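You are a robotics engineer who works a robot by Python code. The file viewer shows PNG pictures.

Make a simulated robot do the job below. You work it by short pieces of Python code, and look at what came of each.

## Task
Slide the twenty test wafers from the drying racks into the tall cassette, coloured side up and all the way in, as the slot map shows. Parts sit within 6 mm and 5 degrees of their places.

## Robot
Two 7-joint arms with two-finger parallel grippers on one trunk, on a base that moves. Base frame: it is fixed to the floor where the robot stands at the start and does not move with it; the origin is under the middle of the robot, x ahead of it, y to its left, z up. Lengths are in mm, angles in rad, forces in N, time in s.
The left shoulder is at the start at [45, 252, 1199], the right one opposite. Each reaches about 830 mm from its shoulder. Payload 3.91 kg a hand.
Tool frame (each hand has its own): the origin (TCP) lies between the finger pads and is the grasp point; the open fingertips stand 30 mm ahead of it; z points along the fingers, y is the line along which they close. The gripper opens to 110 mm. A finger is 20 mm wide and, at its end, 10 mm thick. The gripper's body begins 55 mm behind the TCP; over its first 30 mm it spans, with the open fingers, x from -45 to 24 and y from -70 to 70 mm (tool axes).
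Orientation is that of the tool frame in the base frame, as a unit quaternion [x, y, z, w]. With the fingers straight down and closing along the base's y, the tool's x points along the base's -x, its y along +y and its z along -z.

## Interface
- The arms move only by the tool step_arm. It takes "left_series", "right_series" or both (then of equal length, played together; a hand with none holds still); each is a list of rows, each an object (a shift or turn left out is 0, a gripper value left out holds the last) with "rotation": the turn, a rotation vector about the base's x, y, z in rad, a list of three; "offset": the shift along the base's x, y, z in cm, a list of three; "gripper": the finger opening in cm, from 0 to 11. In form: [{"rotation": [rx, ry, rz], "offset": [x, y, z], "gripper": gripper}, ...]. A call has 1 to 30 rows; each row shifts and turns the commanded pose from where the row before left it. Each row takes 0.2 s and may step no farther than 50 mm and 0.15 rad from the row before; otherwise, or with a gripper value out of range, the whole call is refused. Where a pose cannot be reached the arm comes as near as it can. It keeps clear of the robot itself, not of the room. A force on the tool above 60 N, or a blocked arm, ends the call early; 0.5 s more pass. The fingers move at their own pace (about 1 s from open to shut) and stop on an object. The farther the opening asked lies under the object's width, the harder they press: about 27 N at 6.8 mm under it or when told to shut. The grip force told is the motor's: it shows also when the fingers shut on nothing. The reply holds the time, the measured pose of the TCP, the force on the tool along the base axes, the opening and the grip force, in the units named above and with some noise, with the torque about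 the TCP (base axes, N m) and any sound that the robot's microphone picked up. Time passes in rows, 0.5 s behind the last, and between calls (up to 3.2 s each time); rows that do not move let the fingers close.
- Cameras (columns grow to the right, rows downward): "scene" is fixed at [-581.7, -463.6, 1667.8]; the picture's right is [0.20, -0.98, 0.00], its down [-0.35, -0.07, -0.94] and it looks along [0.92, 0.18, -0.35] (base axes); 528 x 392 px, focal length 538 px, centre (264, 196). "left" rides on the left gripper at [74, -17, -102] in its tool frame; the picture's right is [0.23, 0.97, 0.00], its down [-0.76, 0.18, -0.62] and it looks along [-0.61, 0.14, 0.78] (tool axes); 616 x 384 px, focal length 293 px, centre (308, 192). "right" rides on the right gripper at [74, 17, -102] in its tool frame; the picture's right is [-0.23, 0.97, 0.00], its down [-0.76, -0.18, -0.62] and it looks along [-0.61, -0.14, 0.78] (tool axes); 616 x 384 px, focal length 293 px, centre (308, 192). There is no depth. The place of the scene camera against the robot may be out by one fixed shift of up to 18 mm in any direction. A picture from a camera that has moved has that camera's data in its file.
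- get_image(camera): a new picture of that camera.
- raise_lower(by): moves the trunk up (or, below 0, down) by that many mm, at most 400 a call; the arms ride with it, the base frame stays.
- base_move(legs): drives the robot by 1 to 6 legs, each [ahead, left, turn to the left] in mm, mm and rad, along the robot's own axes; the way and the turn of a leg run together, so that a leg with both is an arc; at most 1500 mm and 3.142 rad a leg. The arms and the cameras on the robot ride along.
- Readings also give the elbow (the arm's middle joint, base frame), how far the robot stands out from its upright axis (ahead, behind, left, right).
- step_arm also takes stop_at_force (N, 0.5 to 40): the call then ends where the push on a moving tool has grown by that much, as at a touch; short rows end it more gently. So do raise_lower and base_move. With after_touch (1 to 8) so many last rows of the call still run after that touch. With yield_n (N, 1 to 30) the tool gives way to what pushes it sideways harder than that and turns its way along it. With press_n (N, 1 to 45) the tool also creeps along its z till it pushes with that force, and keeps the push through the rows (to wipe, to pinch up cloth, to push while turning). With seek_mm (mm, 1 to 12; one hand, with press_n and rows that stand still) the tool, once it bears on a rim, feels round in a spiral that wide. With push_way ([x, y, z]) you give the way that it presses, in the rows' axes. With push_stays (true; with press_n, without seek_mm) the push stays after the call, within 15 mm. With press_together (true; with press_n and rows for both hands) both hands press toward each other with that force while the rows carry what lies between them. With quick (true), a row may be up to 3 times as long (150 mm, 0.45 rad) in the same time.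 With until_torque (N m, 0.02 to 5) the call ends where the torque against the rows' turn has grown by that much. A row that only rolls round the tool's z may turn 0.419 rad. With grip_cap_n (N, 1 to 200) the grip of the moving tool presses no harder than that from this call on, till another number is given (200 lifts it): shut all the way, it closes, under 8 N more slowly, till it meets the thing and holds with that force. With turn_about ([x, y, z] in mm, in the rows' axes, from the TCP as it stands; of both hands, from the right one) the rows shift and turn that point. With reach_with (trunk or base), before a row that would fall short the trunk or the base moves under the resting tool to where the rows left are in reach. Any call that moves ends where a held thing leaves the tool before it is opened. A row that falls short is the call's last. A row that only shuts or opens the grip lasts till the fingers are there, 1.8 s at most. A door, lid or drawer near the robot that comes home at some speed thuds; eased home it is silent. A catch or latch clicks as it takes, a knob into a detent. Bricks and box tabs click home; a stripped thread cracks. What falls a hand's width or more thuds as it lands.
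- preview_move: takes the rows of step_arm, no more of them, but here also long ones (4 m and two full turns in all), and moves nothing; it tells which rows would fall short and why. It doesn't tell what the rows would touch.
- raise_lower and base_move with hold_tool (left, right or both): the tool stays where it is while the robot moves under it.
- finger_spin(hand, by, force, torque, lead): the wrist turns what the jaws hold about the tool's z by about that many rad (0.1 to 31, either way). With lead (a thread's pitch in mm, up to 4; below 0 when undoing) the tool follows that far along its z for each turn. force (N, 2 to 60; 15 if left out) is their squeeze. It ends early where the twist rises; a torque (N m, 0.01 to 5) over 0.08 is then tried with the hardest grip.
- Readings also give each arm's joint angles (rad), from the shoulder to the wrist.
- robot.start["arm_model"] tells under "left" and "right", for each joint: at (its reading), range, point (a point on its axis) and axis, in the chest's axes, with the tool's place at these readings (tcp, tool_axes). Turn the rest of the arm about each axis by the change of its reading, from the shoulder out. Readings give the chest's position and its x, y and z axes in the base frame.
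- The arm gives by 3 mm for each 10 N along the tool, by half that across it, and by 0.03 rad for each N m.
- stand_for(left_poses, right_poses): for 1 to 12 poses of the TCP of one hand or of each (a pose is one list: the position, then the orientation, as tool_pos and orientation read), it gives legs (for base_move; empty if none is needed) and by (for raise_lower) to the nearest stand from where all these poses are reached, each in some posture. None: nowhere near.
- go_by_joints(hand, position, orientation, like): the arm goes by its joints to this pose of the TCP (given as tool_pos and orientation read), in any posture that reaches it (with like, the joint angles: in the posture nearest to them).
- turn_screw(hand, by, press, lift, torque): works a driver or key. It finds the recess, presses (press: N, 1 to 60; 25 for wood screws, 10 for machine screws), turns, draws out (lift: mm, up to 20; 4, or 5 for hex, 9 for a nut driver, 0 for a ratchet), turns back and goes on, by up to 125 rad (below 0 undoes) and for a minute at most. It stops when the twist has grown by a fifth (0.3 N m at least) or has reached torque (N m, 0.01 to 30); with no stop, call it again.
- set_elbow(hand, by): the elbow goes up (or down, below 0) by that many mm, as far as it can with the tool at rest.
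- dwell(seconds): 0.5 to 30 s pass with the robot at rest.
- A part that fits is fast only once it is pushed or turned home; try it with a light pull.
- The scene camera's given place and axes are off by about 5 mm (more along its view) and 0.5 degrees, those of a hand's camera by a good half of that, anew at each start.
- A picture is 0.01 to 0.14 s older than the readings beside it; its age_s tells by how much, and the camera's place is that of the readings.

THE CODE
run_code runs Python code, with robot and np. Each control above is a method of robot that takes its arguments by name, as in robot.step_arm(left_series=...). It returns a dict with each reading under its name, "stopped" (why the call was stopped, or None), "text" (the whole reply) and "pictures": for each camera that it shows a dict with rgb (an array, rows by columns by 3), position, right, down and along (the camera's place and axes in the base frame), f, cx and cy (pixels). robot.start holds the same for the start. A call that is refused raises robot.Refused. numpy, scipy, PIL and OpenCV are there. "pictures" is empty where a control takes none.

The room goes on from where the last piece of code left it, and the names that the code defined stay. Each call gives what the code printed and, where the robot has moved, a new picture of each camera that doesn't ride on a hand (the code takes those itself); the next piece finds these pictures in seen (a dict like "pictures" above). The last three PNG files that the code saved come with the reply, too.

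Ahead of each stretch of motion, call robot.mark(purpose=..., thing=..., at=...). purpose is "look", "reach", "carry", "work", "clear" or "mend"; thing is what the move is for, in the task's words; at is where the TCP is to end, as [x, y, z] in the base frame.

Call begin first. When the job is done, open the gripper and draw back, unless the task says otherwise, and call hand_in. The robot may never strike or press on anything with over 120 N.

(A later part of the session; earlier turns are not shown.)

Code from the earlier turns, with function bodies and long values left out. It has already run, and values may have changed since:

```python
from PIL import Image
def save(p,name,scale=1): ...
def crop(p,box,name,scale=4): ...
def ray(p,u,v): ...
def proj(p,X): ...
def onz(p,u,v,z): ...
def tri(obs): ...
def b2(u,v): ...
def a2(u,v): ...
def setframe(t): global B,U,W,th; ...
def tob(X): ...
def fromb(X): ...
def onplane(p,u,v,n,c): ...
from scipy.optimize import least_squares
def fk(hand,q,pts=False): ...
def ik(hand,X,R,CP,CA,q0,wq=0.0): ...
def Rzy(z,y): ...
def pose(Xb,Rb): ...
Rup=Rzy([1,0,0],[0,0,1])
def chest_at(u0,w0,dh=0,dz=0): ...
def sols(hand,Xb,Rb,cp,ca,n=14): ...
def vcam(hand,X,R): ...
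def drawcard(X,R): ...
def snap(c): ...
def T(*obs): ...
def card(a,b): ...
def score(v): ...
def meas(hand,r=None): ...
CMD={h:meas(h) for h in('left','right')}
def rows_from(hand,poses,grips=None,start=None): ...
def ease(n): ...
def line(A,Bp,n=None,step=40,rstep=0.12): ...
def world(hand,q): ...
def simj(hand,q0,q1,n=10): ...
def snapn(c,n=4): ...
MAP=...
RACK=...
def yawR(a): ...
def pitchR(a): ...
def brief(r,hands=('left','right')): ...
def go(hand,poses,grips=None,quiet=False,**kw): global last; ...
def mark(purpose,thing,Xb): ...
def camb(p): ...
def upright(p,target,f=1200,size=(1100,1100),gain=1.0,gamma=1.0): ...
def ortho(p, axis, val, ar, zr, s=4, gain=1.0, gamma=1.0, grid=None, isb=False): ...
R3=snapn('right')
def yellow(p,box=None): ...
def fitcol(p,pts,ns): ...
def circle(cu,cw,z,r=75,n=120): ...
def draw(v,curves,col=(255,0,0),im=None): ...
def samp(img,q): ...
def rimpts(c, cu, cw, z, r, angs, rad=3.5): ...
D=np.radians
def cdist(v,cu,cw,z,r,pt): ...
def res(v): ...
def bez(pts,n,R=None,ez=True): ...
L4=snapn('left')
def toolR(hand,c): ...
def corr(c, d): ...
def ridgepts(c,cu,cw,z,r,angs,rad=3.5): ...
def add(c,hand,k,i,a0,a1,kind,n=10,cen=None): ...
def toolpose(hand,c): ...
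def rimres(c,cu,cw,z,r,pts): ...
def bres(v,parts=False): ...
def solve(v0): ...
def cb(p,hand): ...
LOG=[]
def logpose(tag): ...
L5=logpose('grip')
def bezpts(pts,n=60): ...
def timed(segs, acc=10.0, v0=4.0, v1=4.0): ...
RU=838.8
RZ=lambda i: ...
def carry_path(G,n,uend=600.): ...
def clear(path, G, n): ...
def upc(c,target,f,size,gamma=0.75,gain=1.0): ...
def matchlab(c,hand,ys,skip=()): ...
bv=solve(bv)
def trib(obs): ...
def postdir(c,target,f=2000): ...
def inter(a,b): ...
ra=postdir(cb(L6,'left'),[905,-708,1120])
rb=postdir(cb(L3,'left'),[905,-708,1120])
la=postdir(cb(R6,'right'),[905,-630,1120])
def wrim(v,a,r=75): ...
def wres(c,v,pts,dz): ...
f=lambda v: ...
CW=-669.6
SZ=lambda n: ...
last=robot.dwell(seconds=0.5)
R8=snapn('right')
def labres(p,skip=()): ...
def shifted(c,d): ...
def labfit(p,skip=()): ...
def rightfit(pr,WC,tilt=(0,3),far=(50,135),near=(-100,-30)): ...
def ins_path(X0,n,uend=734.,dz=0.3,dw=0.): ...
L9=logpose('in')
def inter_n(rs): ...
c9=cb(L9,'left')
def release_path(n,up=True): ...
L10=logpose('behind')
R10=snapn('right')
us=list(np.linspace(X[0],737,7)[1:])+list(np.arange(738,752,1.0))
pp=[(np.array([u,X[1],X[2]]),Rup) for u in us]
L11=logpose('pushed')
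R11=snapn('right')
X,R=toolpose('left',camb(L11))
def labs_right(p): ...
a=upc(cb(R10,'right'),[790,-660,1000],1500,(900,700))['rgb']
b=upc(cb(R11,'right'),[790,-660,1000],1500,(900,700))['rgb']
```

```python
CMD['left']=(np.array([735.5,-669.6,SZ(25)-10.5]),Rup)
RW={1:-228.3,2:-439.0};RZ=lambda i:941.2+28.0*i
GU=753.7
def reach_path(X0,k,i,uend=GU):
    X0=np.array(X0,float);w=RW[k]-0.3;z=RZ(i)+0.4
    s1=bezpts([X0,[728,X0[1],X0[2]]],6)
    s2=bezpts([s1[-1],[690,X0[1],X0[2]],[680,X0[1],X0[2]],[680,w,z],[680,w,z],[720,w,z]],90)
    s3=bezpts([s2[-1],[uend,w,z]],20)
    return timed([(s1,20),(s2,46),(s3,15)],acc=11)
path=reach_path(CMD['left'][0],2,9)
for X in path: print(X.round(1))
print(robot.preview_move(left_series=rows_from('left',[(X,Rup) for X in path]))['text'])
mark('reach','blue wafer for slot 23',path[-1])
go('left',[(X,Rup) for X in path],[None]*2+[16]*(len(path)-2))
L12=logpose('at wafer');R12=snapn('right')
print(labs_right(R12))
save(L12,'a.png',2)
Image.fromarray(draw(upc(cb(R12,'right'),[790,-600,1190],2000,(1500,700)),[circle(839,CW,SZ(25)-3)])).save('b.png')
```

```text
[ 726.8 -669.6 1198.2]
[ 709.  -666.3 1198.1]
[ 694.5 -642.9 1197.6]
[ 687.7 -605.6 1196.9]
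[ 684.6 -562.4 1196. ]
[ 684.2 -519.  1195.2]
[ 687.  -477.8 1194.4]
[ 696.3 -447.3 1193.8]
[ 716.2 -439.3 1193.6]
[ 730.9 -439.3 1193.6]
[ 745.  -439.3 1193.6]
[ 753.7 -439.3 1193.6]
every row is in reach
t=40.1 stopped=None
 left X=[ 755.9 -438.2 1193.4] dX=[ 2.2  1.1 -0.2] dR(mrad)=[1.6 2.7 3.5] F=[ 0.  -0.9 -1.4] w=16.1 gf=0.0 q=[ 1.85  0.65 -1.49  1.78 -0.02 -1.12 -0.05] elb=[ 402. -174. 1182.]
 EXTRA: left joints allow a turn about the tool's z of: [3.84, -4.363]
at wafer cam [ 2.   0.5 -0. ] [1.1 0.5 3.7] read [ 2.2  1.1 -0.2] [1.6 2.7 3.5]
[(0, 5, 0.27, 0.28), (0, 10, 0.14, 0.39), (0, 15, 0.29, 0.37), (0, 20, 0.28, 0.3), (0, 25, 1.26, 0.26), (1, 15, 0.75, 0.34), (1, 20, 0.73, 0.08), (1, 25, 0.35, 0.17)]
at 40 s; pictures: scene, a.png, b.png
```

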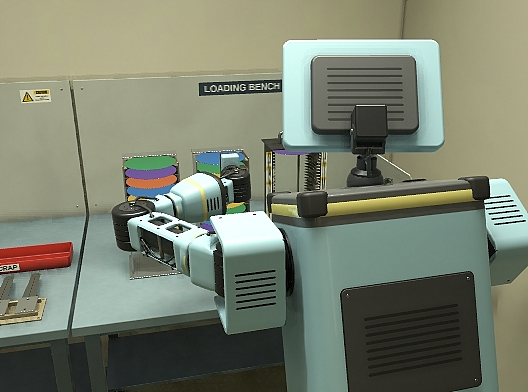

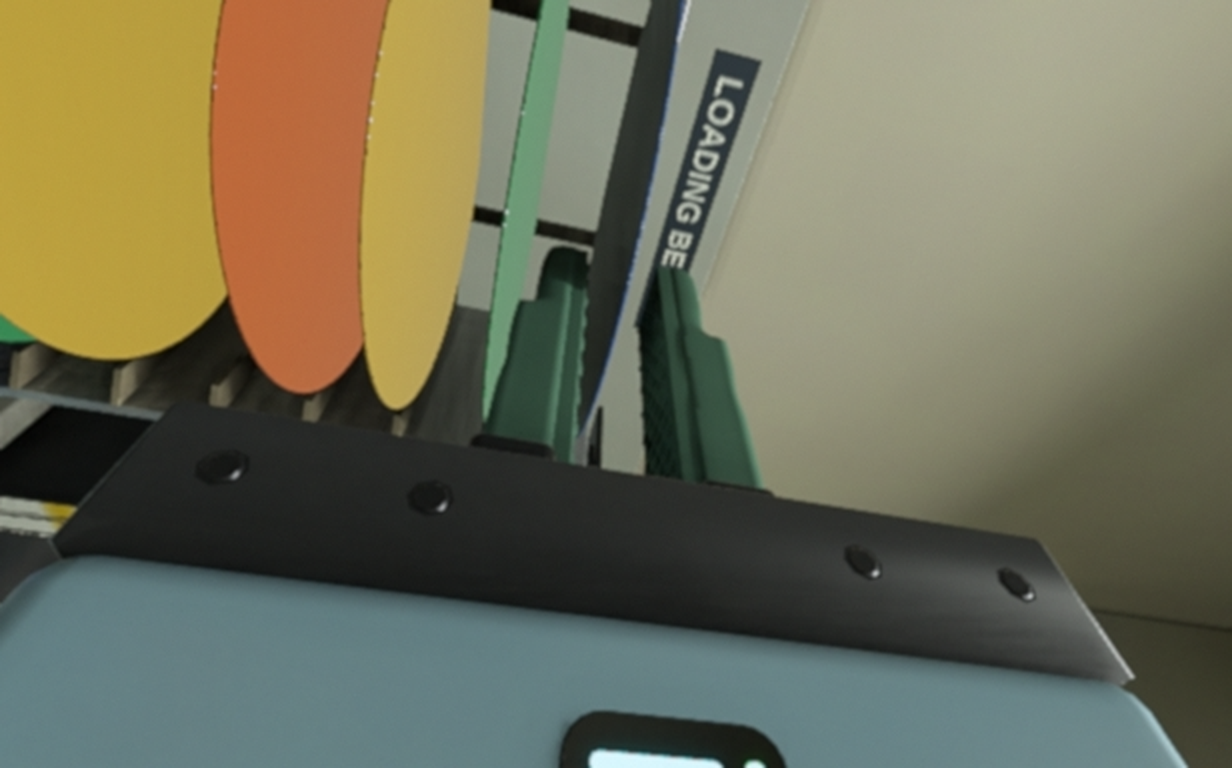

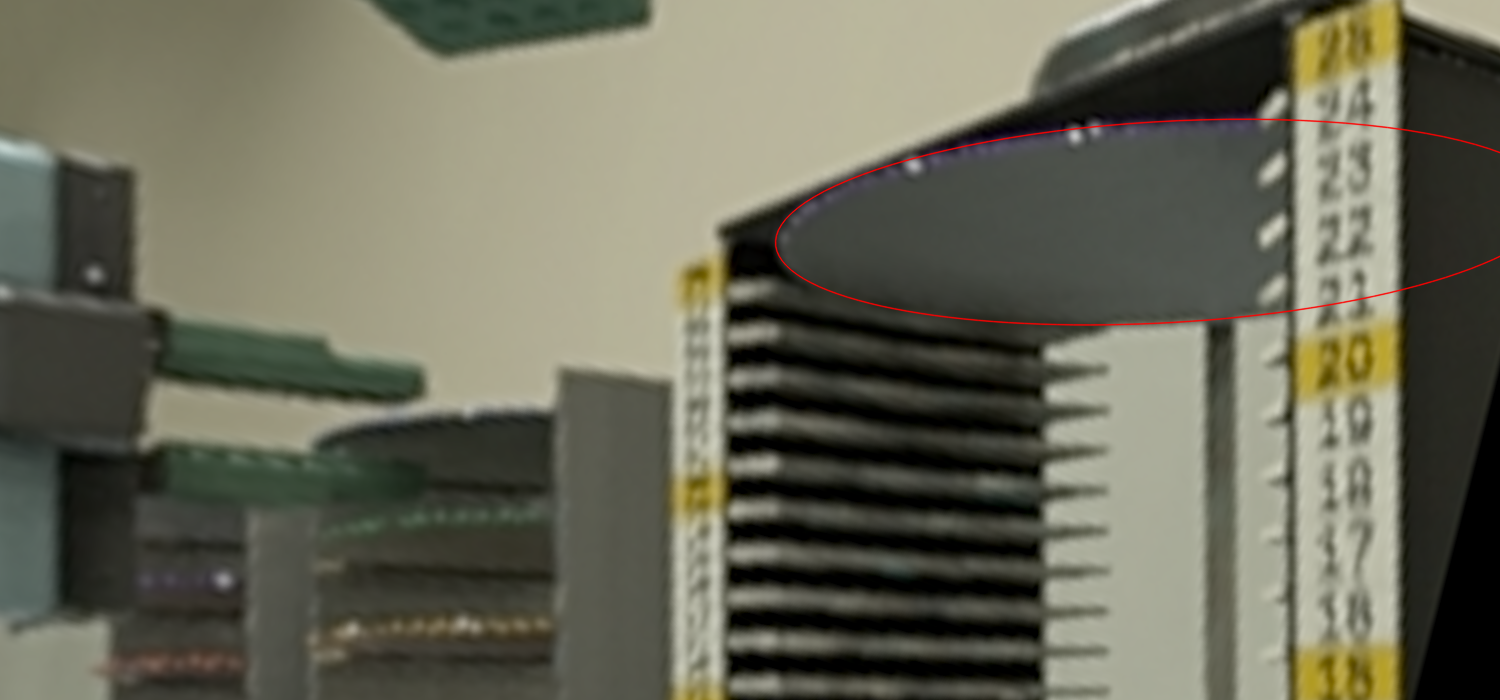

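```python
def rackfit(p,k,levels):
    c=cb(p,'left');obs=[]
    for i in levels:
        pts=rimpts(c,RU,RW[k],RZ(i),75.5,D(np.linspace(140,255,16)),5)
        if len(pts): obs.append((i,pts))
    f=lambda d:np.r_[np.concatenate([rimres(shifted(c,d),RU,RW[k],RZ(i),75.6,pts) for i,pts in obs])/.4,d/3]
    s=least_squares(f,np.zeros(3),loss='soft_l1');return s.x,len(s.fun),np.median(abs(s.fun))*.4
for p,cmd,lv in((L12,CMD['left'][0],(4,6,7)),(L5,np.array([753.7,-439.3,1081]),(1,2,3)),(L4,np.array([712,-438.3,1081]),(0,1,2,3))):
    d,n,e=rackfit(p,2,lv);print(toolpose('left',camb(p))[0]+d-cmd,d,n,e)
def carry_path(G,n,uend=660.,dz=0.3):
    G=np.array(G,float);z=G[2]+4;zs=SZ(n)+dz
    s1=bezpts([G,G+[0,0,4],[G[0]-6,G[1],z],[G[0]-25,G[1],z]],15)
    s2=bezpts([s1[-1],[640,G[1],z]],20)
    s3=bezpts([s2[-1],[575,G[1],z],[575,G[1],z],[568,CW,zs],[568,CW,zs],[568,CW,zs],[605,CW,zs]],120)
    s4=bezpts([s3[-1],[uend,CW,zs]],20)
    return timed([(s1,15),(s2,28),(s3[:85],46),(s3[85:],22),(s4,16)],acc=10,v1=3)
G=CMD['left'][0];path=carry_path(G,23)
for X,g in zip(path,clear(path,G,23)): print(X.round(1),round(g,1))
print(robot.preview_move(left_series=rows_from('left',[(X,Rup) for X in path]))['text'])
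```

```text
[ 3.05 -0.3  -0.72] [ 1.03 -0.77 -0.69] 41 0.2128193340999086
[-0.55  1.31  0.07] [-0.66  1.24  0.9 ] 47 0.29341152719802605
[-0.29  1.86  1.96] [-0.37  0.25  0.13] 60 0.19820107389990652
[ 746.5 -439.3 1197.3] 2.7
[ 731.6 -439.3 1197.6] 2.7
[ 713.4 -439.3 1197.6] 2.7
[ 686.8 -439.3 1197.6] 7.0
[ 658.9 -439.3 1197.6] 19.7
[ 630.5 -439.4 1197.6] 20.0
[ 597.9 -451.6 1197.2] 20.4
[ 581.9 -492.8 1195.8] 30.1
[ 575.6 -538.2 1194.3] 54.0
[ 572.3 -583.6 1192.8] 50.1
[ 571.2 -622.4 1191.5] 37.8
[ 572.6 -651.2 1190.5] 99.0
[ 583.5 -668.7 1190. ] 99.0
[ 604.5 -669.6 1189.9] 99.0
[ 620.7 -669.6 1189.9] 99.0
[ 636.6 -669.6 1189.9] 95.7
[ 652.  -669.6 1189.9] 89.3
[ 660.  -669.6 1189.9] 86.5
every row is in reach
at 40 s; pictures: scene
```

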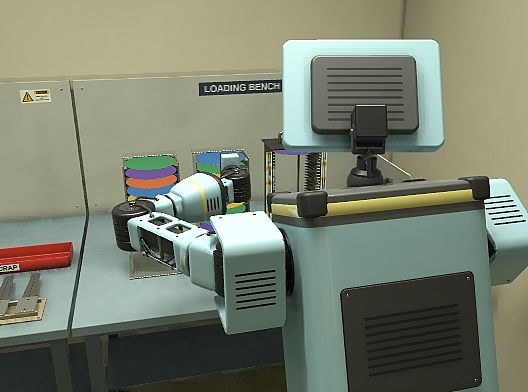

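```python
CMD['left']=(CMD['left'][0]+[2.5,0,0],Rup)
go('left',[CMD['left']],[0])
Lg=logpose('grip');d,n,e=rackfit(Lg,2,(4,6,7));print('true-cmd',toolpose('left',camb(Lg))[0]+d-CMD['left'][0],n,e)
G=CMD['left'][0];path=carry_path(G,23)
mark('carry','blue wafer to slot 23',[731,CW,SZ(23)])
go('left',[(X,Rup) for X in path])
LU=[bv[20]+0.4,bv[22]+0.7];LW=[bv[21],bv[23]]
def labfit(p,skip=()):
    c=cb(p,'left');nl=matchlab(camb(p),'left',yellow(p),skip)
    if not nl: return np.zeros(3),0,0
    f=lambda d:np.r_[np.concatenate([proj(shifted(c,d),[LU[a[2]],LW[a[2]],SZ(a[3])])-a[4] for a in nl])/0.25,d/2]
    s=least_squares(f,np.zeros(3),loss='soft_l1');return s.x,len(nl),np.sqrt(np.mean(s.fun[:-3]**2))*.25
L13=logpose('entry');R13=snapn('right')
d,n,e=labfit(L13,[(1,25)]);X,R=toolpose('left',camb(L13));print('true-cmd',X+d-CMD['left'][0],n,e)
WC=X+d+R@np.array([0,-0.4,82.5]);print(WC,SZ(23))
Image.fromarray(draw(upc(cb(R13,'right'),[760,-660,1180],2000,(1300,700)),[circle(*WC)])).save('b.png')
Image.fromarray(draw(upc(shifted(cb(L13,'left'),d),[780,-700,1180],1500,(1300,600)),[circle(*WC)])).save('a.png')
```

```text
t=40.7 stopped=None
 left X=[ 755.4 -438.7 1193.1] dX=[-0.8  0.6 -0.5] dR(mrad)=[-1.5  2.4  2.8] F=[-0.4  0.6 -0.1] w=0.0 gf=26.2 q=[ 1.85  0.65 -1.49  1.78 -0.02 -1.12 -0.05] elb=[ 403. -178. 1180.]
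 EXTRA: left joints allow a turn about the tool's z of: [3.84, -4.363]
grip cam [ 0.  -0.7  0.5] [0.6 0.4 1.9] read [-0.8  0.6 -0.5] [-1.5  2.4  2.8]
true-cmd [ 0.71  0.51 -0.22] 41 0.21181669584321666
t=44.9 stopped=None
 left X=[ 659.7 -669.1 1189. ] dX=[-0.3  0.5 -0.9] dR(mrad)=[-0.3  3.1  5.5] F=[0.2 0.2 0.9] w=0.0 gf=26.4 q=[ 1.85  0.07 -1.52  1.71 -0.07 -1.63 -0.05] elb=[ 455. -363. 1178.]
 EXTRA: left joints allow a turn about the tool's z of: [2.793, -3.142]
entry cam [-0.6  0.6  0.1] [-0.  -0.3  2.6] read [-0.3  0.5 -0.9] [-0.3  3.1  5.5]
true-cmd [-1.09  0.85 -0.72] 4 0.15402827664412197
[ 741.41 -668.54 1188.84] 1189.6299999999999
at 45 s; pictures: scene, b.png, a.png
```

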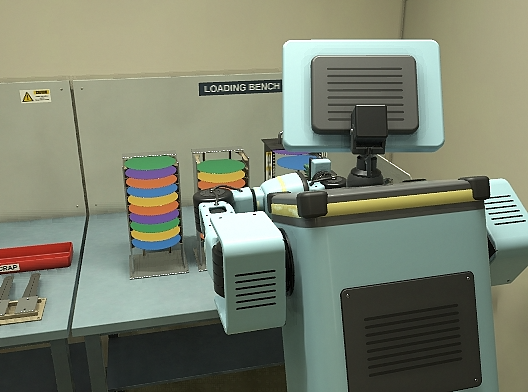

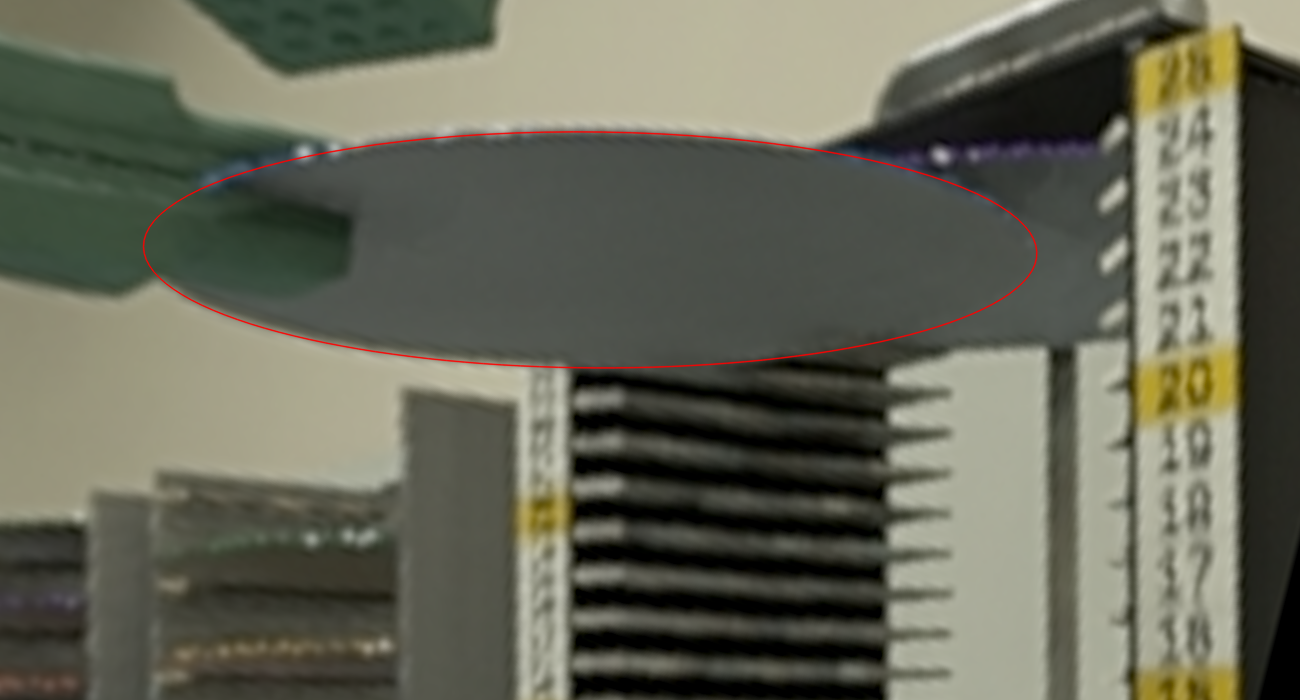

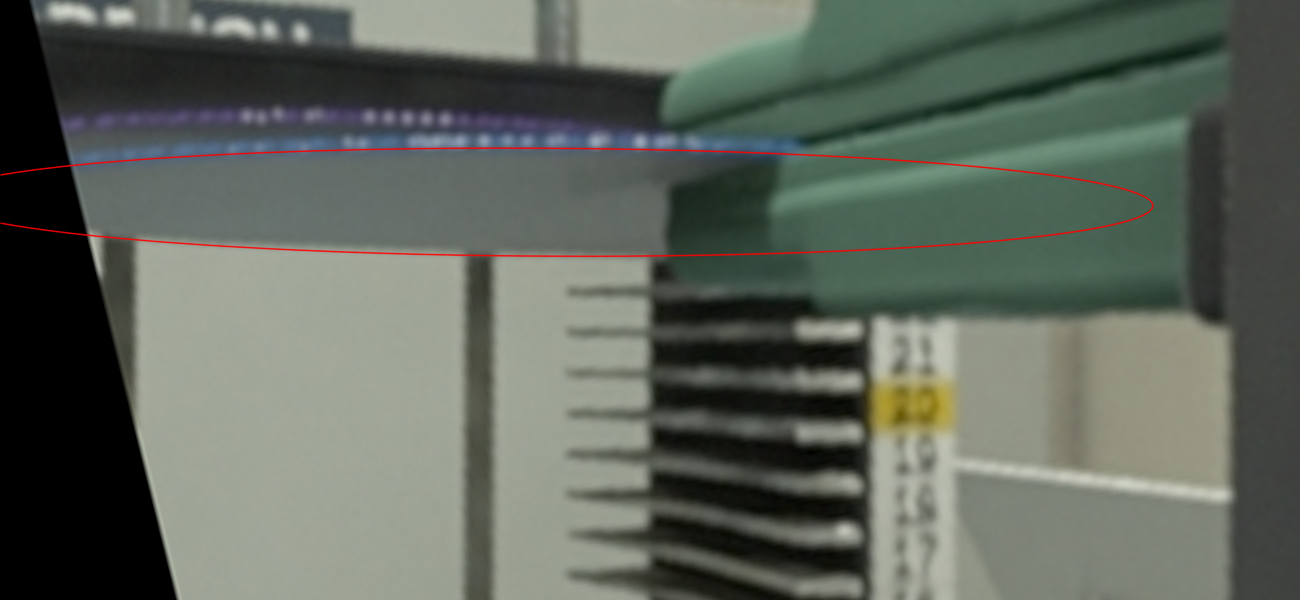

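```python
path=ins_path(CMD['left'][0],23,uend=731.,dz=0.6)
go('left',[(X,Rup) for X in path],stop_at_force=2)
assert not last['stopped']
R14=snap('right');L14=logpose('in');print(labs_right(R14))
Image.fromarray(upc(cb(R14,'right'),[790,-660,1180],2000,(1300,600))['rgb']).save('a.png')
def push_path(n,uend=734.7,up=True,ahead=84.):
    X=CMD['left'][0].copy();zp=SZ(n)-3.0+(-7.3 if up else 7.3);ub=X[0]+ahead-75-30-5.5
    pts=[X,X+[-7,0,-0.4],X+[-18,0,-0.6],[ub+1.5,X[1],X[2]-0.6],[ub,X[1],(X[2]+zp)/2],[ub+2,X[1],zp]]
    pts2=[[u,X[1],zp] for u in list(np.linspace(ub+2,uend-3,6)[1:])+[uend-1.2,uend]]
    return [(np.array(p,float),Rup) for p in pts],[(np.array(p,float),Rup) for p in pts2]
p1,p2=push_path(23,ahead=82.5)
mark('work','blue wafer in slot 23: let go and push all the way in',p2[-1][0])
go('left',p1+p2,[8]*len(p1+p2),stop_at_force=2)
L15=logpose('pushed');R15=snapn('right');print(labs_right(R15))
Image.fromarray(draw(upc(cb(R15,'right'),[790,-660,1180],2000,(1300,600)),[circle(839.7,CW,SZ(n)-3) for n in(23,25)])).save('b.png')
Image.fromarray(draw(upc(cb(L15,'left'),[800,-690,1185],1000,(1300,600)),[circle(839.7,CW,SZ(n)-3) for n in(23,25)])).save('c.png')
```

```text
t=48.4 stopped=None
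 left X=[ 730.4 -669.8 1186.6] dX=[-0.6 -0.2 -1.6] dR(mrad)=[-1.1  4.3  4.7] F=[ 0.1 -0.3  0.6] w=0.0 gf=25.5 q=[ 1.84  0.03 -1.52  1.44 -0.07 -1.39 -0.04] elb=[ 455. -376. 1178.]
 EXTRA: left joints allow a turn about the tool's z of: [2.618, -3.142]
in cam [ 0.1  0.6 -1.4] [-1.   1.   3.1] read [-0.6 -0.2 -1.6] [-1.1  4.3  4.7]
[(0, 5, 0.18, 0.33), (0, 10, -0.06, 0.43), (0, 15, 0.14, 0.4), (0, 20, 0.1, 0.26), (1, 15, 0.47, 0.39), (1, 20, 0.49, 0.08), (1, 25, 0.06, 0.06)]
t=52.1 stopped=None
 left X=[ 732.6 -668.7 1179.1] dX=[-2.1  0.9 -0.2] dR(mrad)=[-0.3  3.1  5.5] F=[-0.5 -0.9  0. ] w=7.7 gf=0.2 q=[ 1.84  0.03 -1.53  1.43 -0.08 -1.38 -0.03] elb=[ 455. -373. 1172.]
 EXTRA: left joints allow a turn about the tool's z of: [2.618, -3.142]
pushed cam [-1.9  0.4  0.9] [0.  0.  3.9] read [-2.1  0.9 -0.2] [-0.3  3.1  5.5]
[(0, 5, 0.34, 0.27), (0, 10, 0.08, 0.33), (0, 15, 0.38, 0.33), (0, 20, 0.27, 0.31), (0, 25, -1.71, -1.88), (1, 15, 0.77, 0.32), (1, 20, 0.72, 0.04), (1, 25, 0.38, 0.09)]
at 52 s; pictures: scene, a.png, b.png, c.png
```

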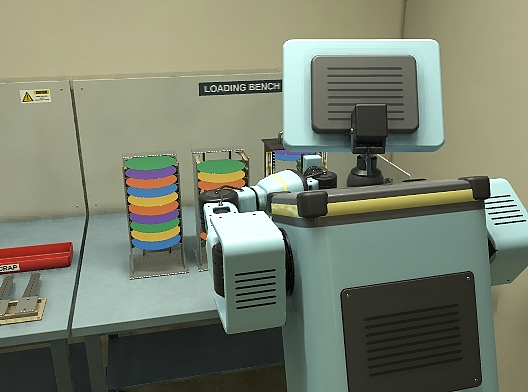

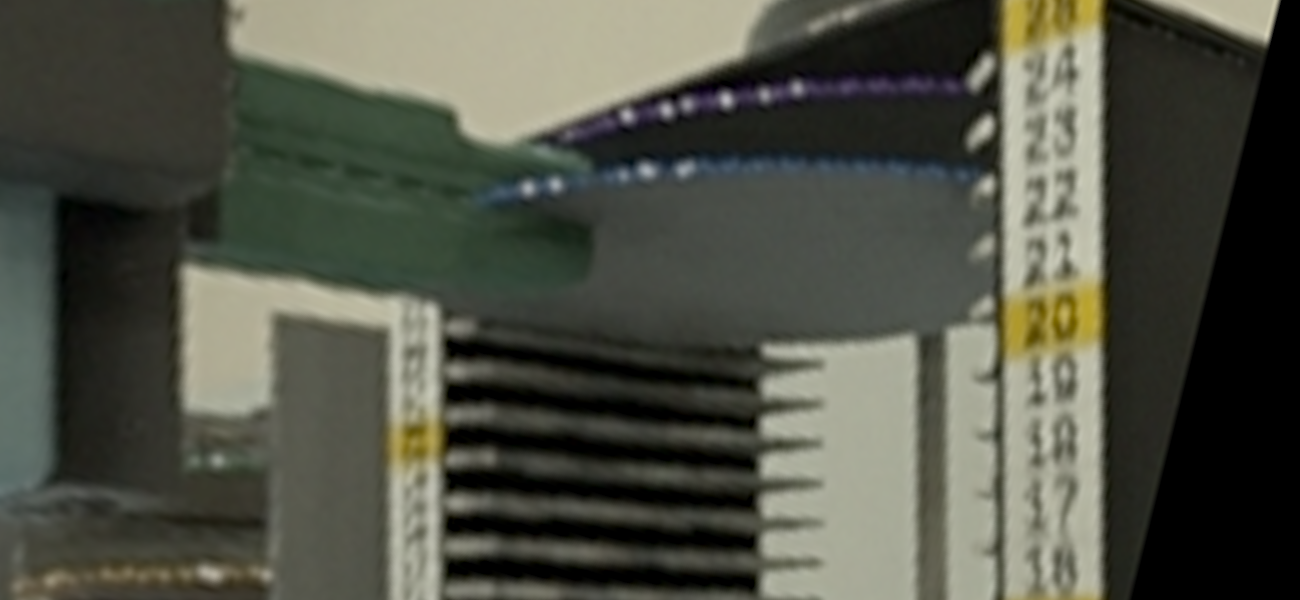

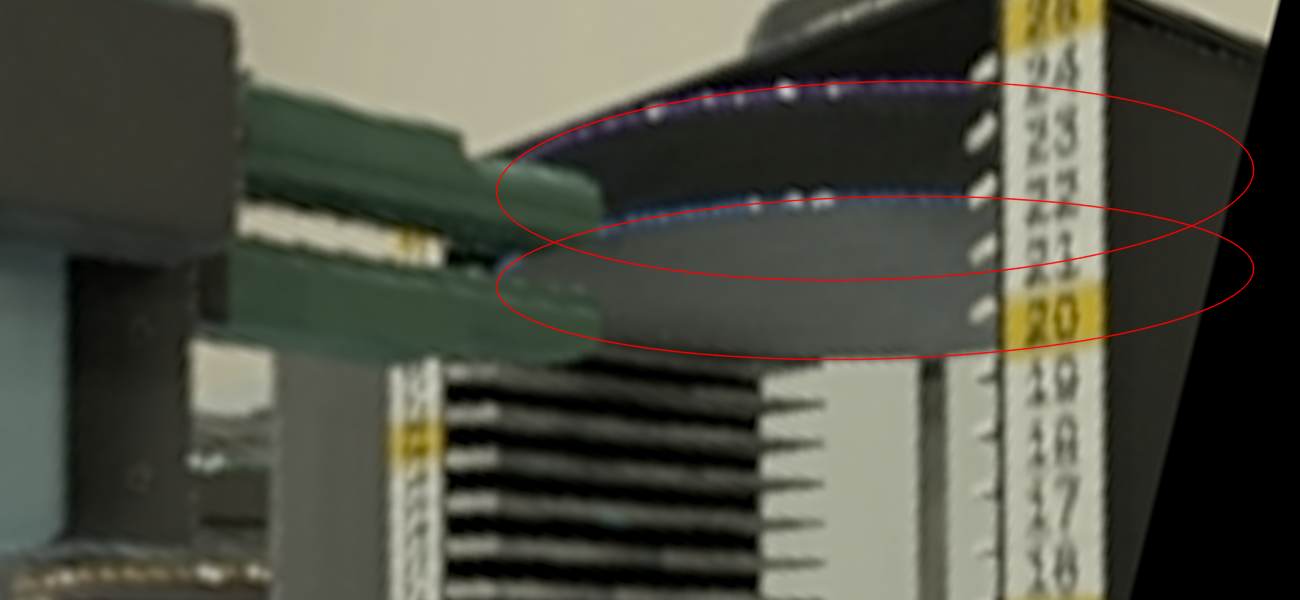

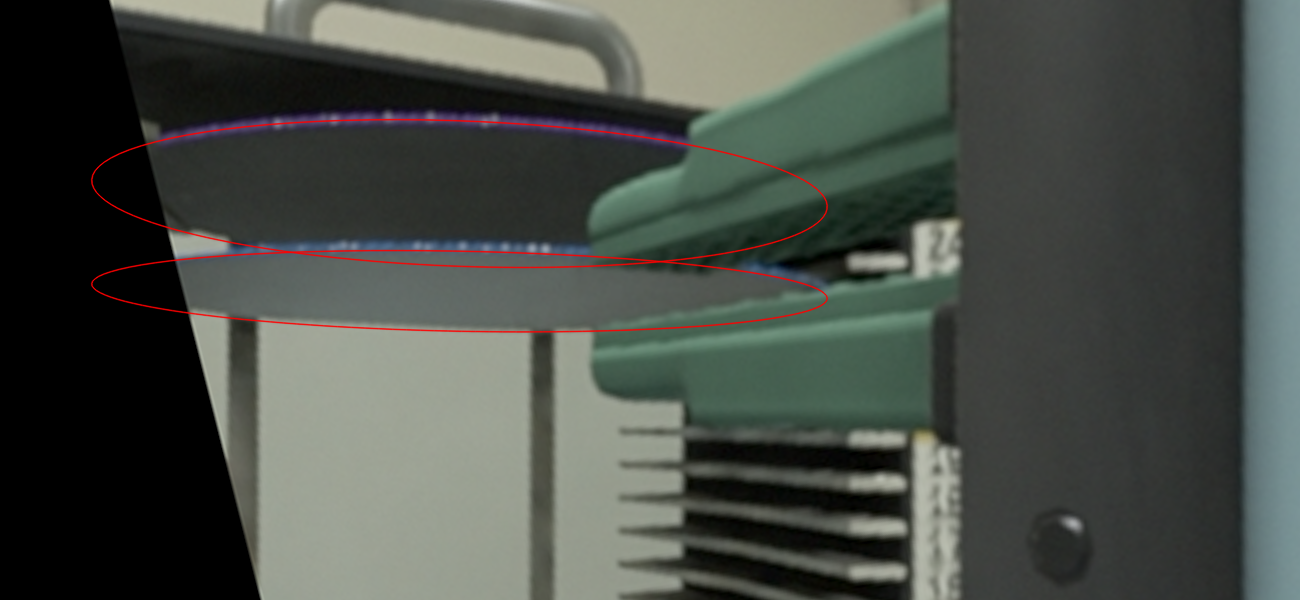

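```python
X=CMD['left'][0].copy()
go('left',[(np.array([u,X[1],X[2]]),Rup) for u in(735.8,736.8)],stop_at_force=2)
L16=logpose('pushed');R16=snapn('right');print(labs_right(R16))
Image.fromarray(draw(upc(cb(R16,'right'),[790,-660,1180],2000,(1300,600)),[circle(839.7,CW,SZ(n)-3) for n in(23,25)])).save('b.png')
```

```text
t=52.7 stopped=None
 left X=[ 734.3 -669.1 1179.7] dX=[-2.5  0.5  0.4] dR(mrad)=[-1.5  2.4  2.8] F=[-1.8 -0.1  0.2] w=7.7 gf=0.2 q=[ 1.84  0.03 -1.53  1.42 -0.08 -1.38 -0.03] elb=[ 455. -375. 1175.]
 EXTRA: left joints allow a turn about the tool's z of: [2.618, -3.142]
pushed cam [-3.2  0.6 -0.3] [0.  1.  3.3] read [-2.5  0.5  0.4] [-1.5  2.4  2.8]
[(0, 5, 0.26, 0.32), (0, 10, 0.13, 0.38), (0, 15, 0.37, 0.38), (0, 20, 0.21, 0.36), (0, 25, -2.0, -1.72), (1, 15, 0.71, 0.39), (1, 20, 0.71, 0.11), (1, 25, 0.3, 0.13)]
at 53 s; pictures: scene, b.png
```

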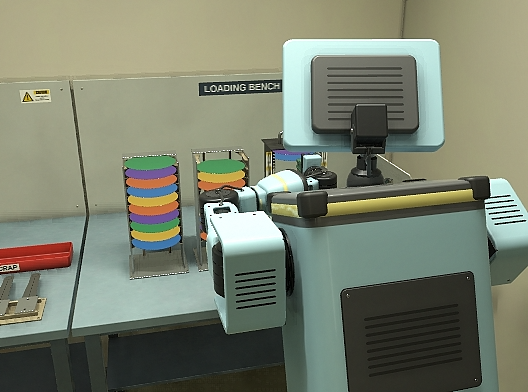

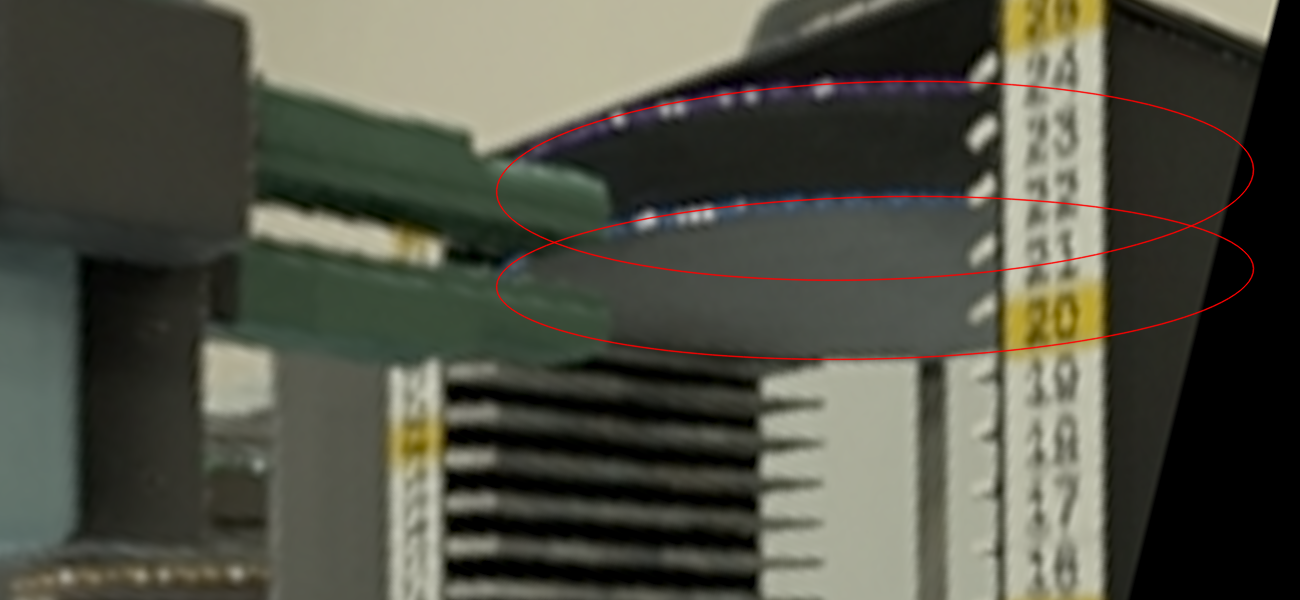

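```python
def fetch(k,i,n):
    col=RACK[k][i];assert col==MAP[n],(col,MAP[n])
    path=reach_path(CMD['left'][0],k,i)
    poses=[(X,Rup) for X in path];poses+=[poses[-1]];gr=[None]*2+[16]*(len(path)-2)+[0]
    t=robot.preview_move(left_series=rows_from('left',poses))['text'];assert t.startswith('every row'),t
    mark('reach','%s wafer for slot %d'%(col,n),path[-1])
    go('left',poses,gr)
    assert not last['stopped']
    Lg=logpose('grip')
    lv=[j for j in range(max(0,i-4),i-1) if (k,j) not in TAKEN]
    if lv:
        d,m,e=rackfit(Lg,k,lv);print('true-cmd',toolpose('left',camb(Lg))[0]+d-CMD['left'][0],m,round(e,2))
    TAKEN.add((k,i));return Lg
TAKEN={(2,5),(2,9)}
Lg=fetch(2,8,22);save(Lg,'a.png',2)
R17=snapn('right')
Image.fromarray(draw(upc(cb(R17,'right'),[790,-600,1180],2000,(1500,700)),[circle(839.7,CW,SZ(n)-3) for n in(23,25)])).save('b.png')
```

```text
t=56.0 stopped=None
 left X=[ 751.3 -439.6 1165.1] dX=[-2.4 -0.3 -0.5] dR(mrad)=[-0.8  1.2 -0.4] F=[ 0.6 -0.1 -0.6] w=0.0 gf=25.9 q=[ 1.83  0.65 -1.54  1.79 -0.08 -1.12  0.01] elb=[ 401. -175. 1170.]
 EXTRA: left joints allow a turn about the tool's z of: [3.84, -4.363]
grip cam [-1.7 -0.2  0.4] [2.  1.5 1.3] read [-2.4 -0.3 -0.5] [-0.8  1.2 -0.4]
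true-cmd [-2.35  0.52  0.94] 33 0.1
at 56 s; pictures: scene, a.png, b.png
```

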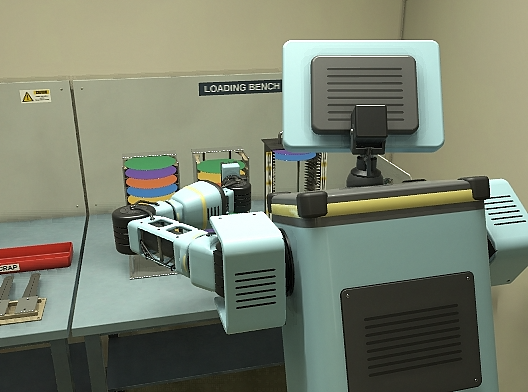

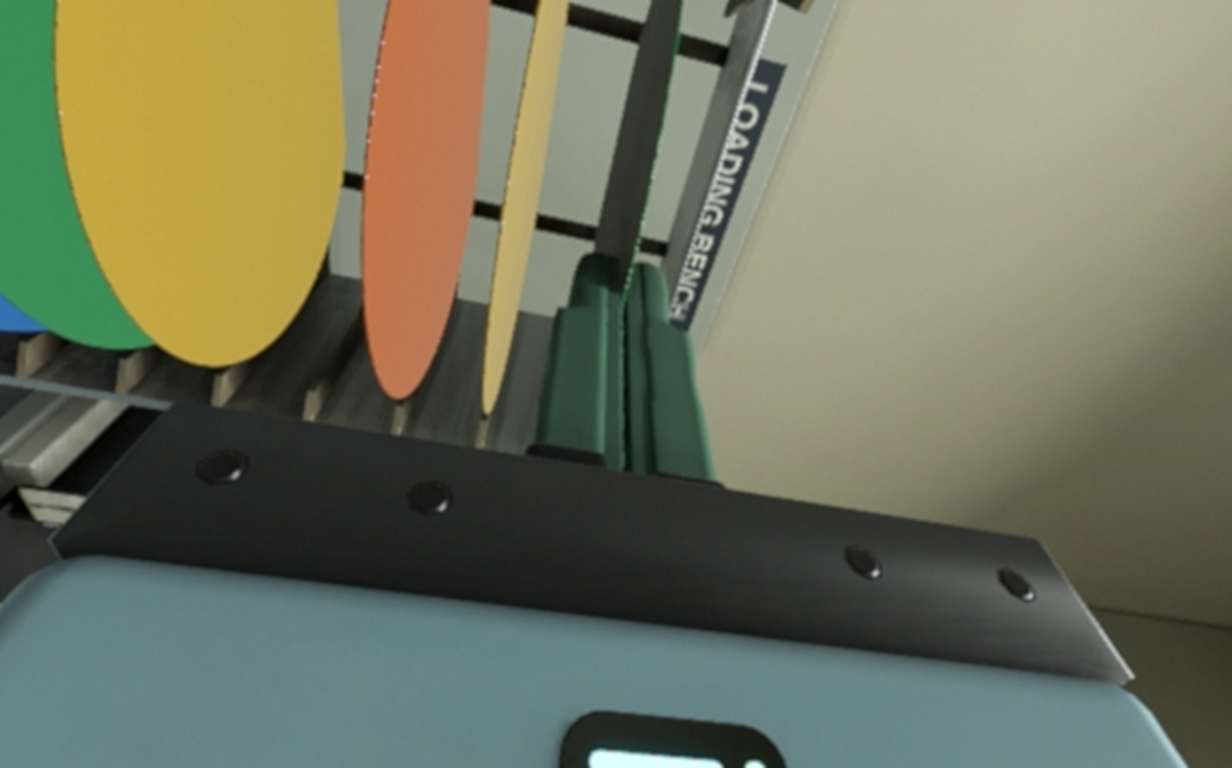

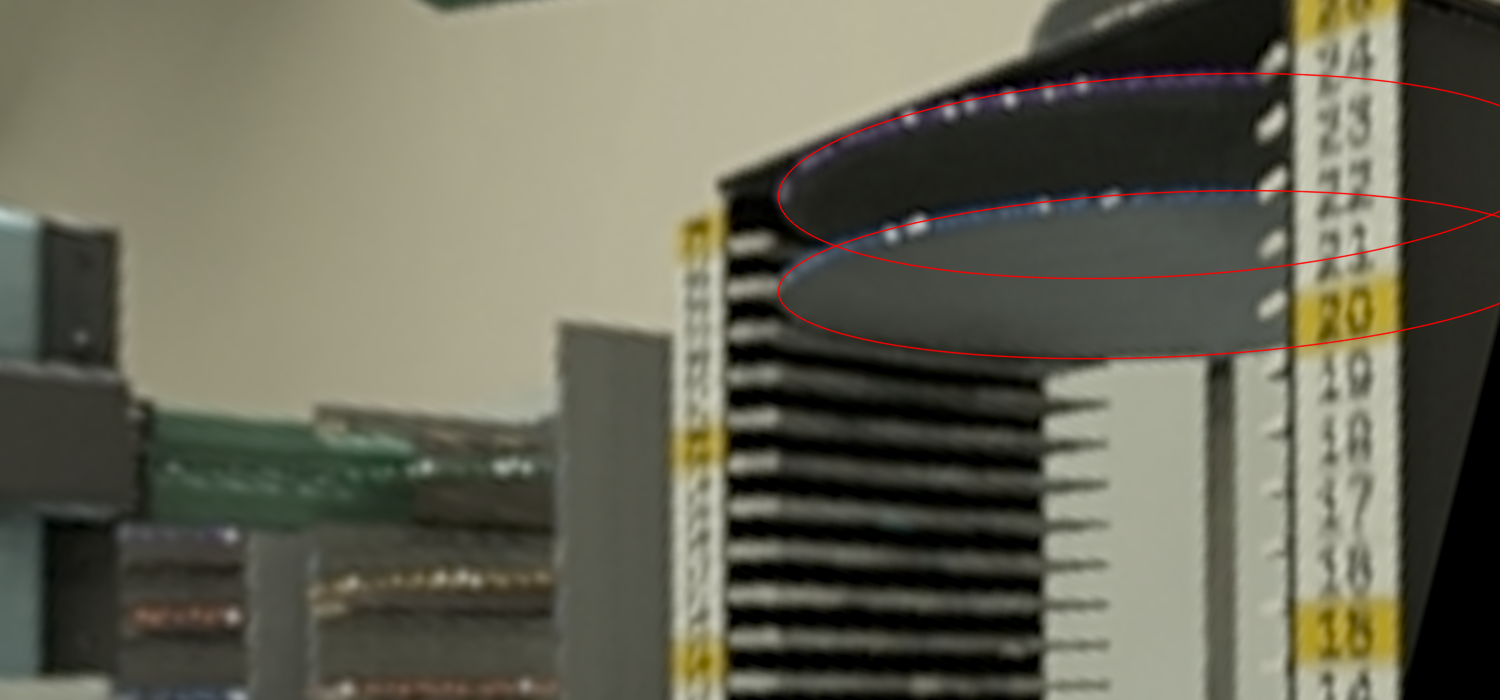

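```python
def rebase(gain=(0.7,0.0,0.0),true=None):
    e=LOG[-1];off=(e['dcam']+e['dread'])/2
    if true is not None: off=(off+true)/2
    CMD['left']=(CMD['left'][0]+off*np.array(gain),Rup);return off
CMD['left']=(CMD['left'][0]+[-2.2,0,0],Rup)
def heldfit(p):
    # the held wafer's near rim in the hand picture against where a level wafer would be (px)
    c=cb(p,'left');X,R=toolpose('left',camb(p));WC=X+R@np.array([0,0,ahead])
    a=D(np.linspace(95,150,10));out=[]
    for t in a:
        P3=X+R@np.array([75*np.sin(t),0,ahead+75*np.cos(t)]);q=proj(c,P3)
        if q[1]<4: continue
        s=np.arange(-8,8.01,.25);pr=np.mean([samp(c['rgb'],(q+np.stack([s,s*0+k],1))[None])[0] for k in(-1,0,1)],0)
        sat=pr.max(1)-pr.min(1);out.append(s[sat.argmax()])
    return np.array(out)
def carry(n):
    global ahead,WC,Le,Re,dtrue
    G=CMD['left'][0];ahead=RU-G[0];path=carry_path(G,n)
    poses=[(X,Rup) for X in path]
    t=robot.preview_move(left_series=rows_from('left',poses))['text'];assert t.startswith('every row'),t
    g=clear(path,G,n);assert g[4:].min()>5,g
    mark('carry','%s wafer to slot %d'%(MAP[n],n),[731,CW,SZ(n)])
    go('left',poses);assert not last['stopped']
    Le=logpose('entry');Re=snapn('right',2)
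    d,m,e=labfit(Le,[(1,j) for j in(5,10,15,20,25) if n-1<=j<=n+6]);X,R=toolpose('left',camb(Le));dtrue=X+d-CMD['left'][0]
    WC=X+d+R@np.array([0,-0.2,ahead]);print('true-cmd',dtrue,m,round(e,2),'wafer-slot w,z',(WC[1:]-[CW,SZ(n)]).round(2),'ahead',round(ahead,1))
    a=draw(upc(cb(Re,'right'),[760,-660,SZ(n)-10],2000,(1300,520)),[circle(*WC)])
    b=draw(upc(shifted(cb(Le,'left'),d),[780,-700,SZ(n)-10],1500,(1300,400)),[circle(*WC)])
    Image.fromarray(np.vstack([a,b])).save('entry.png')
carry(22)
```

```text
t=60.1 stopped=None
 left X=[ 660.  -668.9 1178.8] dX=[-0.   0.7 -1.6] dR(mrad)=[-0.8  1.2 -0.4] F=[-0.2  0.7  0.3] w=0.0 gf=25.6 q=[ 1.82  0.07 -1.53  1.71 -0.09 -1.62 -0.04] elb=[ 455. -362. 1169.]
 EXTRA: left joints allow a turn about the tool's z of: [2.793, -3.142]
entry cam [-1.2  2.5 -0.8] [-0.   1.2 -1. ] read [-0.   0.7 -1.6] [-0.8  1.2 -0.4]
true-cmd [-0.13  2.07 -0.5 ] 4 0.11 wafer-slot w,z [ 1.98 -0.5 ] ahead 87.3
at 60 s; pictures: scene, entry.png
```

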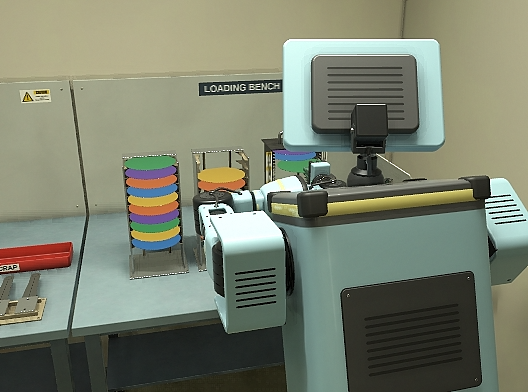

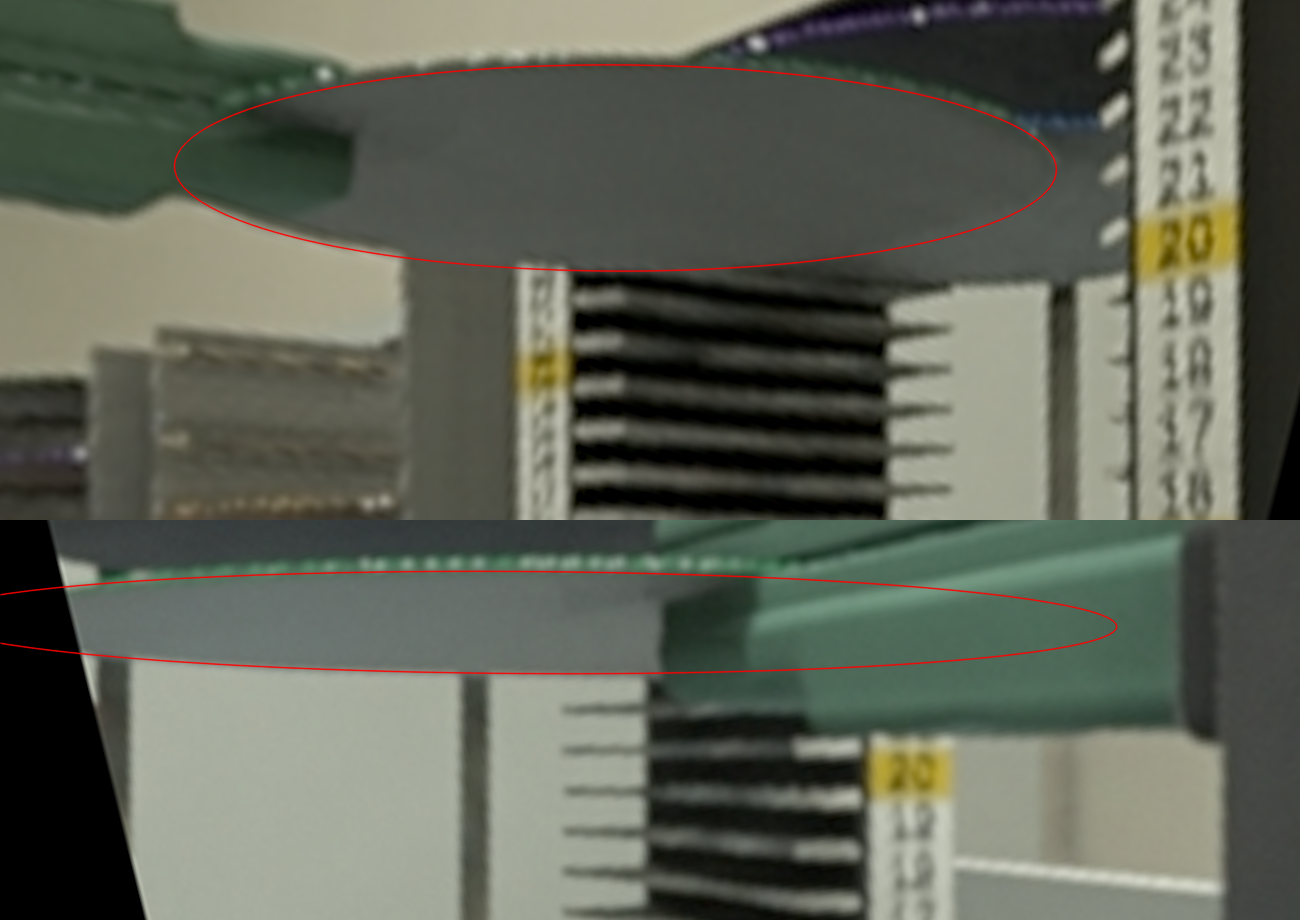

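```python
PUSH=735.3
def rot_off():
    es=LOG[-2:];return np.mean([(2*e['rcam']+e['rread'])/3 for e in es],0)
def place(n,up=True):
    global Lp,Rp
    # take the measured error at the mouth into the bookkeeping
    e=LOG[-1];off=(2*dtrue+e['dread'])/3
    k=np.array([0.5,0.6,0.6])*(abs(off)>0.7);CMD['left']=(CMD['left'][0]+off*k,CMD['left'][1])
    path=ins_path(CMD['left'][0],n,uend=731.,dz=0.4)
    go('left',[(X,Rup) for X in path],stop_at_force=2)
    assert not last['stopped']
    Ri=snap('right');logpose('in');rebase((0.6,0,0))
    lr=labs_right(Ri);print('cassette du',[round(a[2],1) for a in lr])
    p1,p2=push_path(n,uend=PUSH,up=up,ahead=ahead)
    mark('work','%s wafer in slot %d: let go and push all the way in'%(MAP[n],n),p2[-1][0])
    go('left',p1+p2,[8]*len(p1+p2),stop_at_force=2)
    Lp=logpose('pushed');Rp=snapn('right',2);lr=labs_right(Rp);print('cassette du',[round(a[2],1) for a in lr])
    e=LOG[-1];print('TCP u at end',round(CMD['left'][0][0]+(e['dcam'][0]+e['dread'][0])/2,1))
    DONE.append(n)
    a=upc(cb(Ri,'right'),[790,-660,SZ(n)-5],2000,(1300,420))['rgb']
    b=draw(upc(cb(Rp,'right'),[790,-660,SZ(n)-5],2000,(1300,420)),[circle(840,CW,SZ(n)-3)])
    c=draw(upc(cb(Lp,'left'),[800,-690,SZ(n)-5],1000,(1300,360)),[circle(840,CW,SZ(n)-3)])
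    Image.fromarray(np.vstack([a,b,c])).save('placed.png')
DONE=[25,23]
place(22)
```

```text
t=62.1 stopped=stopped in row 8 (left hand): the force on the tool changed by as much as was asked; the commanded pose now lies on the row's line, as far along as the tool got
 left X=[ 687.2 -669.3 1180.2] dX=[0. 0. 0.] dR(mrad)=[0. 0. 0.] F=[-0.8  1.5  0. ] w=0.0 gf=25.8 q=[ 1.82  0.06 -1.52  1.6  -0.09 -1.53 -0.04] elb=[ 456. -365. 1167.]
 EXTRA: left joints allow a turn about the tool's z of: [2.793, -2.967] | stopped in row 8 (left hand): the force on the tool changed by as much as was asked; the commanded pose now lies on the row's line, as far along as the tool got
Traceback (most recent call last):
  File "code53", line 25, in <module>
    place(22)
    ~~~~~^^^^
  File "code53", line 11, in place
    assert not last['stopped']
           ^^^^^^^^^^^^^^^^^^^
AssertionError
at 62 s; pictures: scene
```

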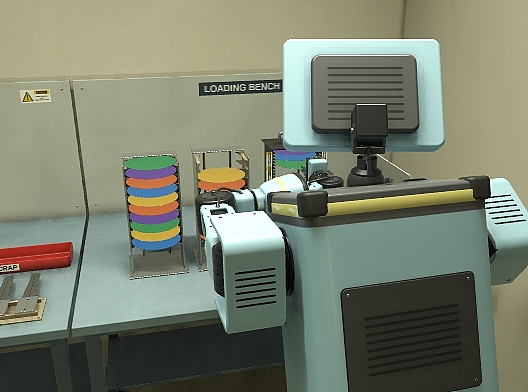

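```python
Ls=logpose('stop');Ls=snapn('left');Rs=snapn('right');print(labs_right(Rs))
d,m,e=labfit(Ls,[(1,25)]);X,R=toolpose('left',camb(Ls));print(X,X+d,m,e,last['left_moment'],tob(last['left_moment']))
WC=X+d+R@np.array([0,-0.2,ahead]);print(WC,SZ(22))
Image.fromarray(draw(upc(cb(Rs,'right'),[780,-660,SZ(22)-10],2400,(1400,620)),[circle(*WC)])).save('b.png')
save(Ls,'a.png',2)
Image.fromarray(upc(cb(Rs,'right'),[780,-660,SZ(22)-10],2400,(1400,620))['rgb']).save('c.png')
```

```text
stop cam [-0.  -0.3  0.5] [ 0.4 -2.1  1.8] read [0. 0. 0.] [0. 0. 0.]
[(0, 5, 0.24, 0.21), (0, 10, 0.12, 0.22), (0, 15, 0.25, 0.38), (0, 20, 0.07, 0.37), (1, 15, 1.25, 0.41), (1, 20, 1.3, 0.2), (1, 25, 0.81, 0.34)]
[ 687.21 -669.6  1180.69] [ 687.5  -669.62 1180.67] 4 0.16013410049684293 [-0.03, -0.01, 0.04] [-0.03  0.    0.04]
[ 774.8  -669.33 1180.38] 1180.115
at 62 s; pictures: b.png, a.png, c.png
```

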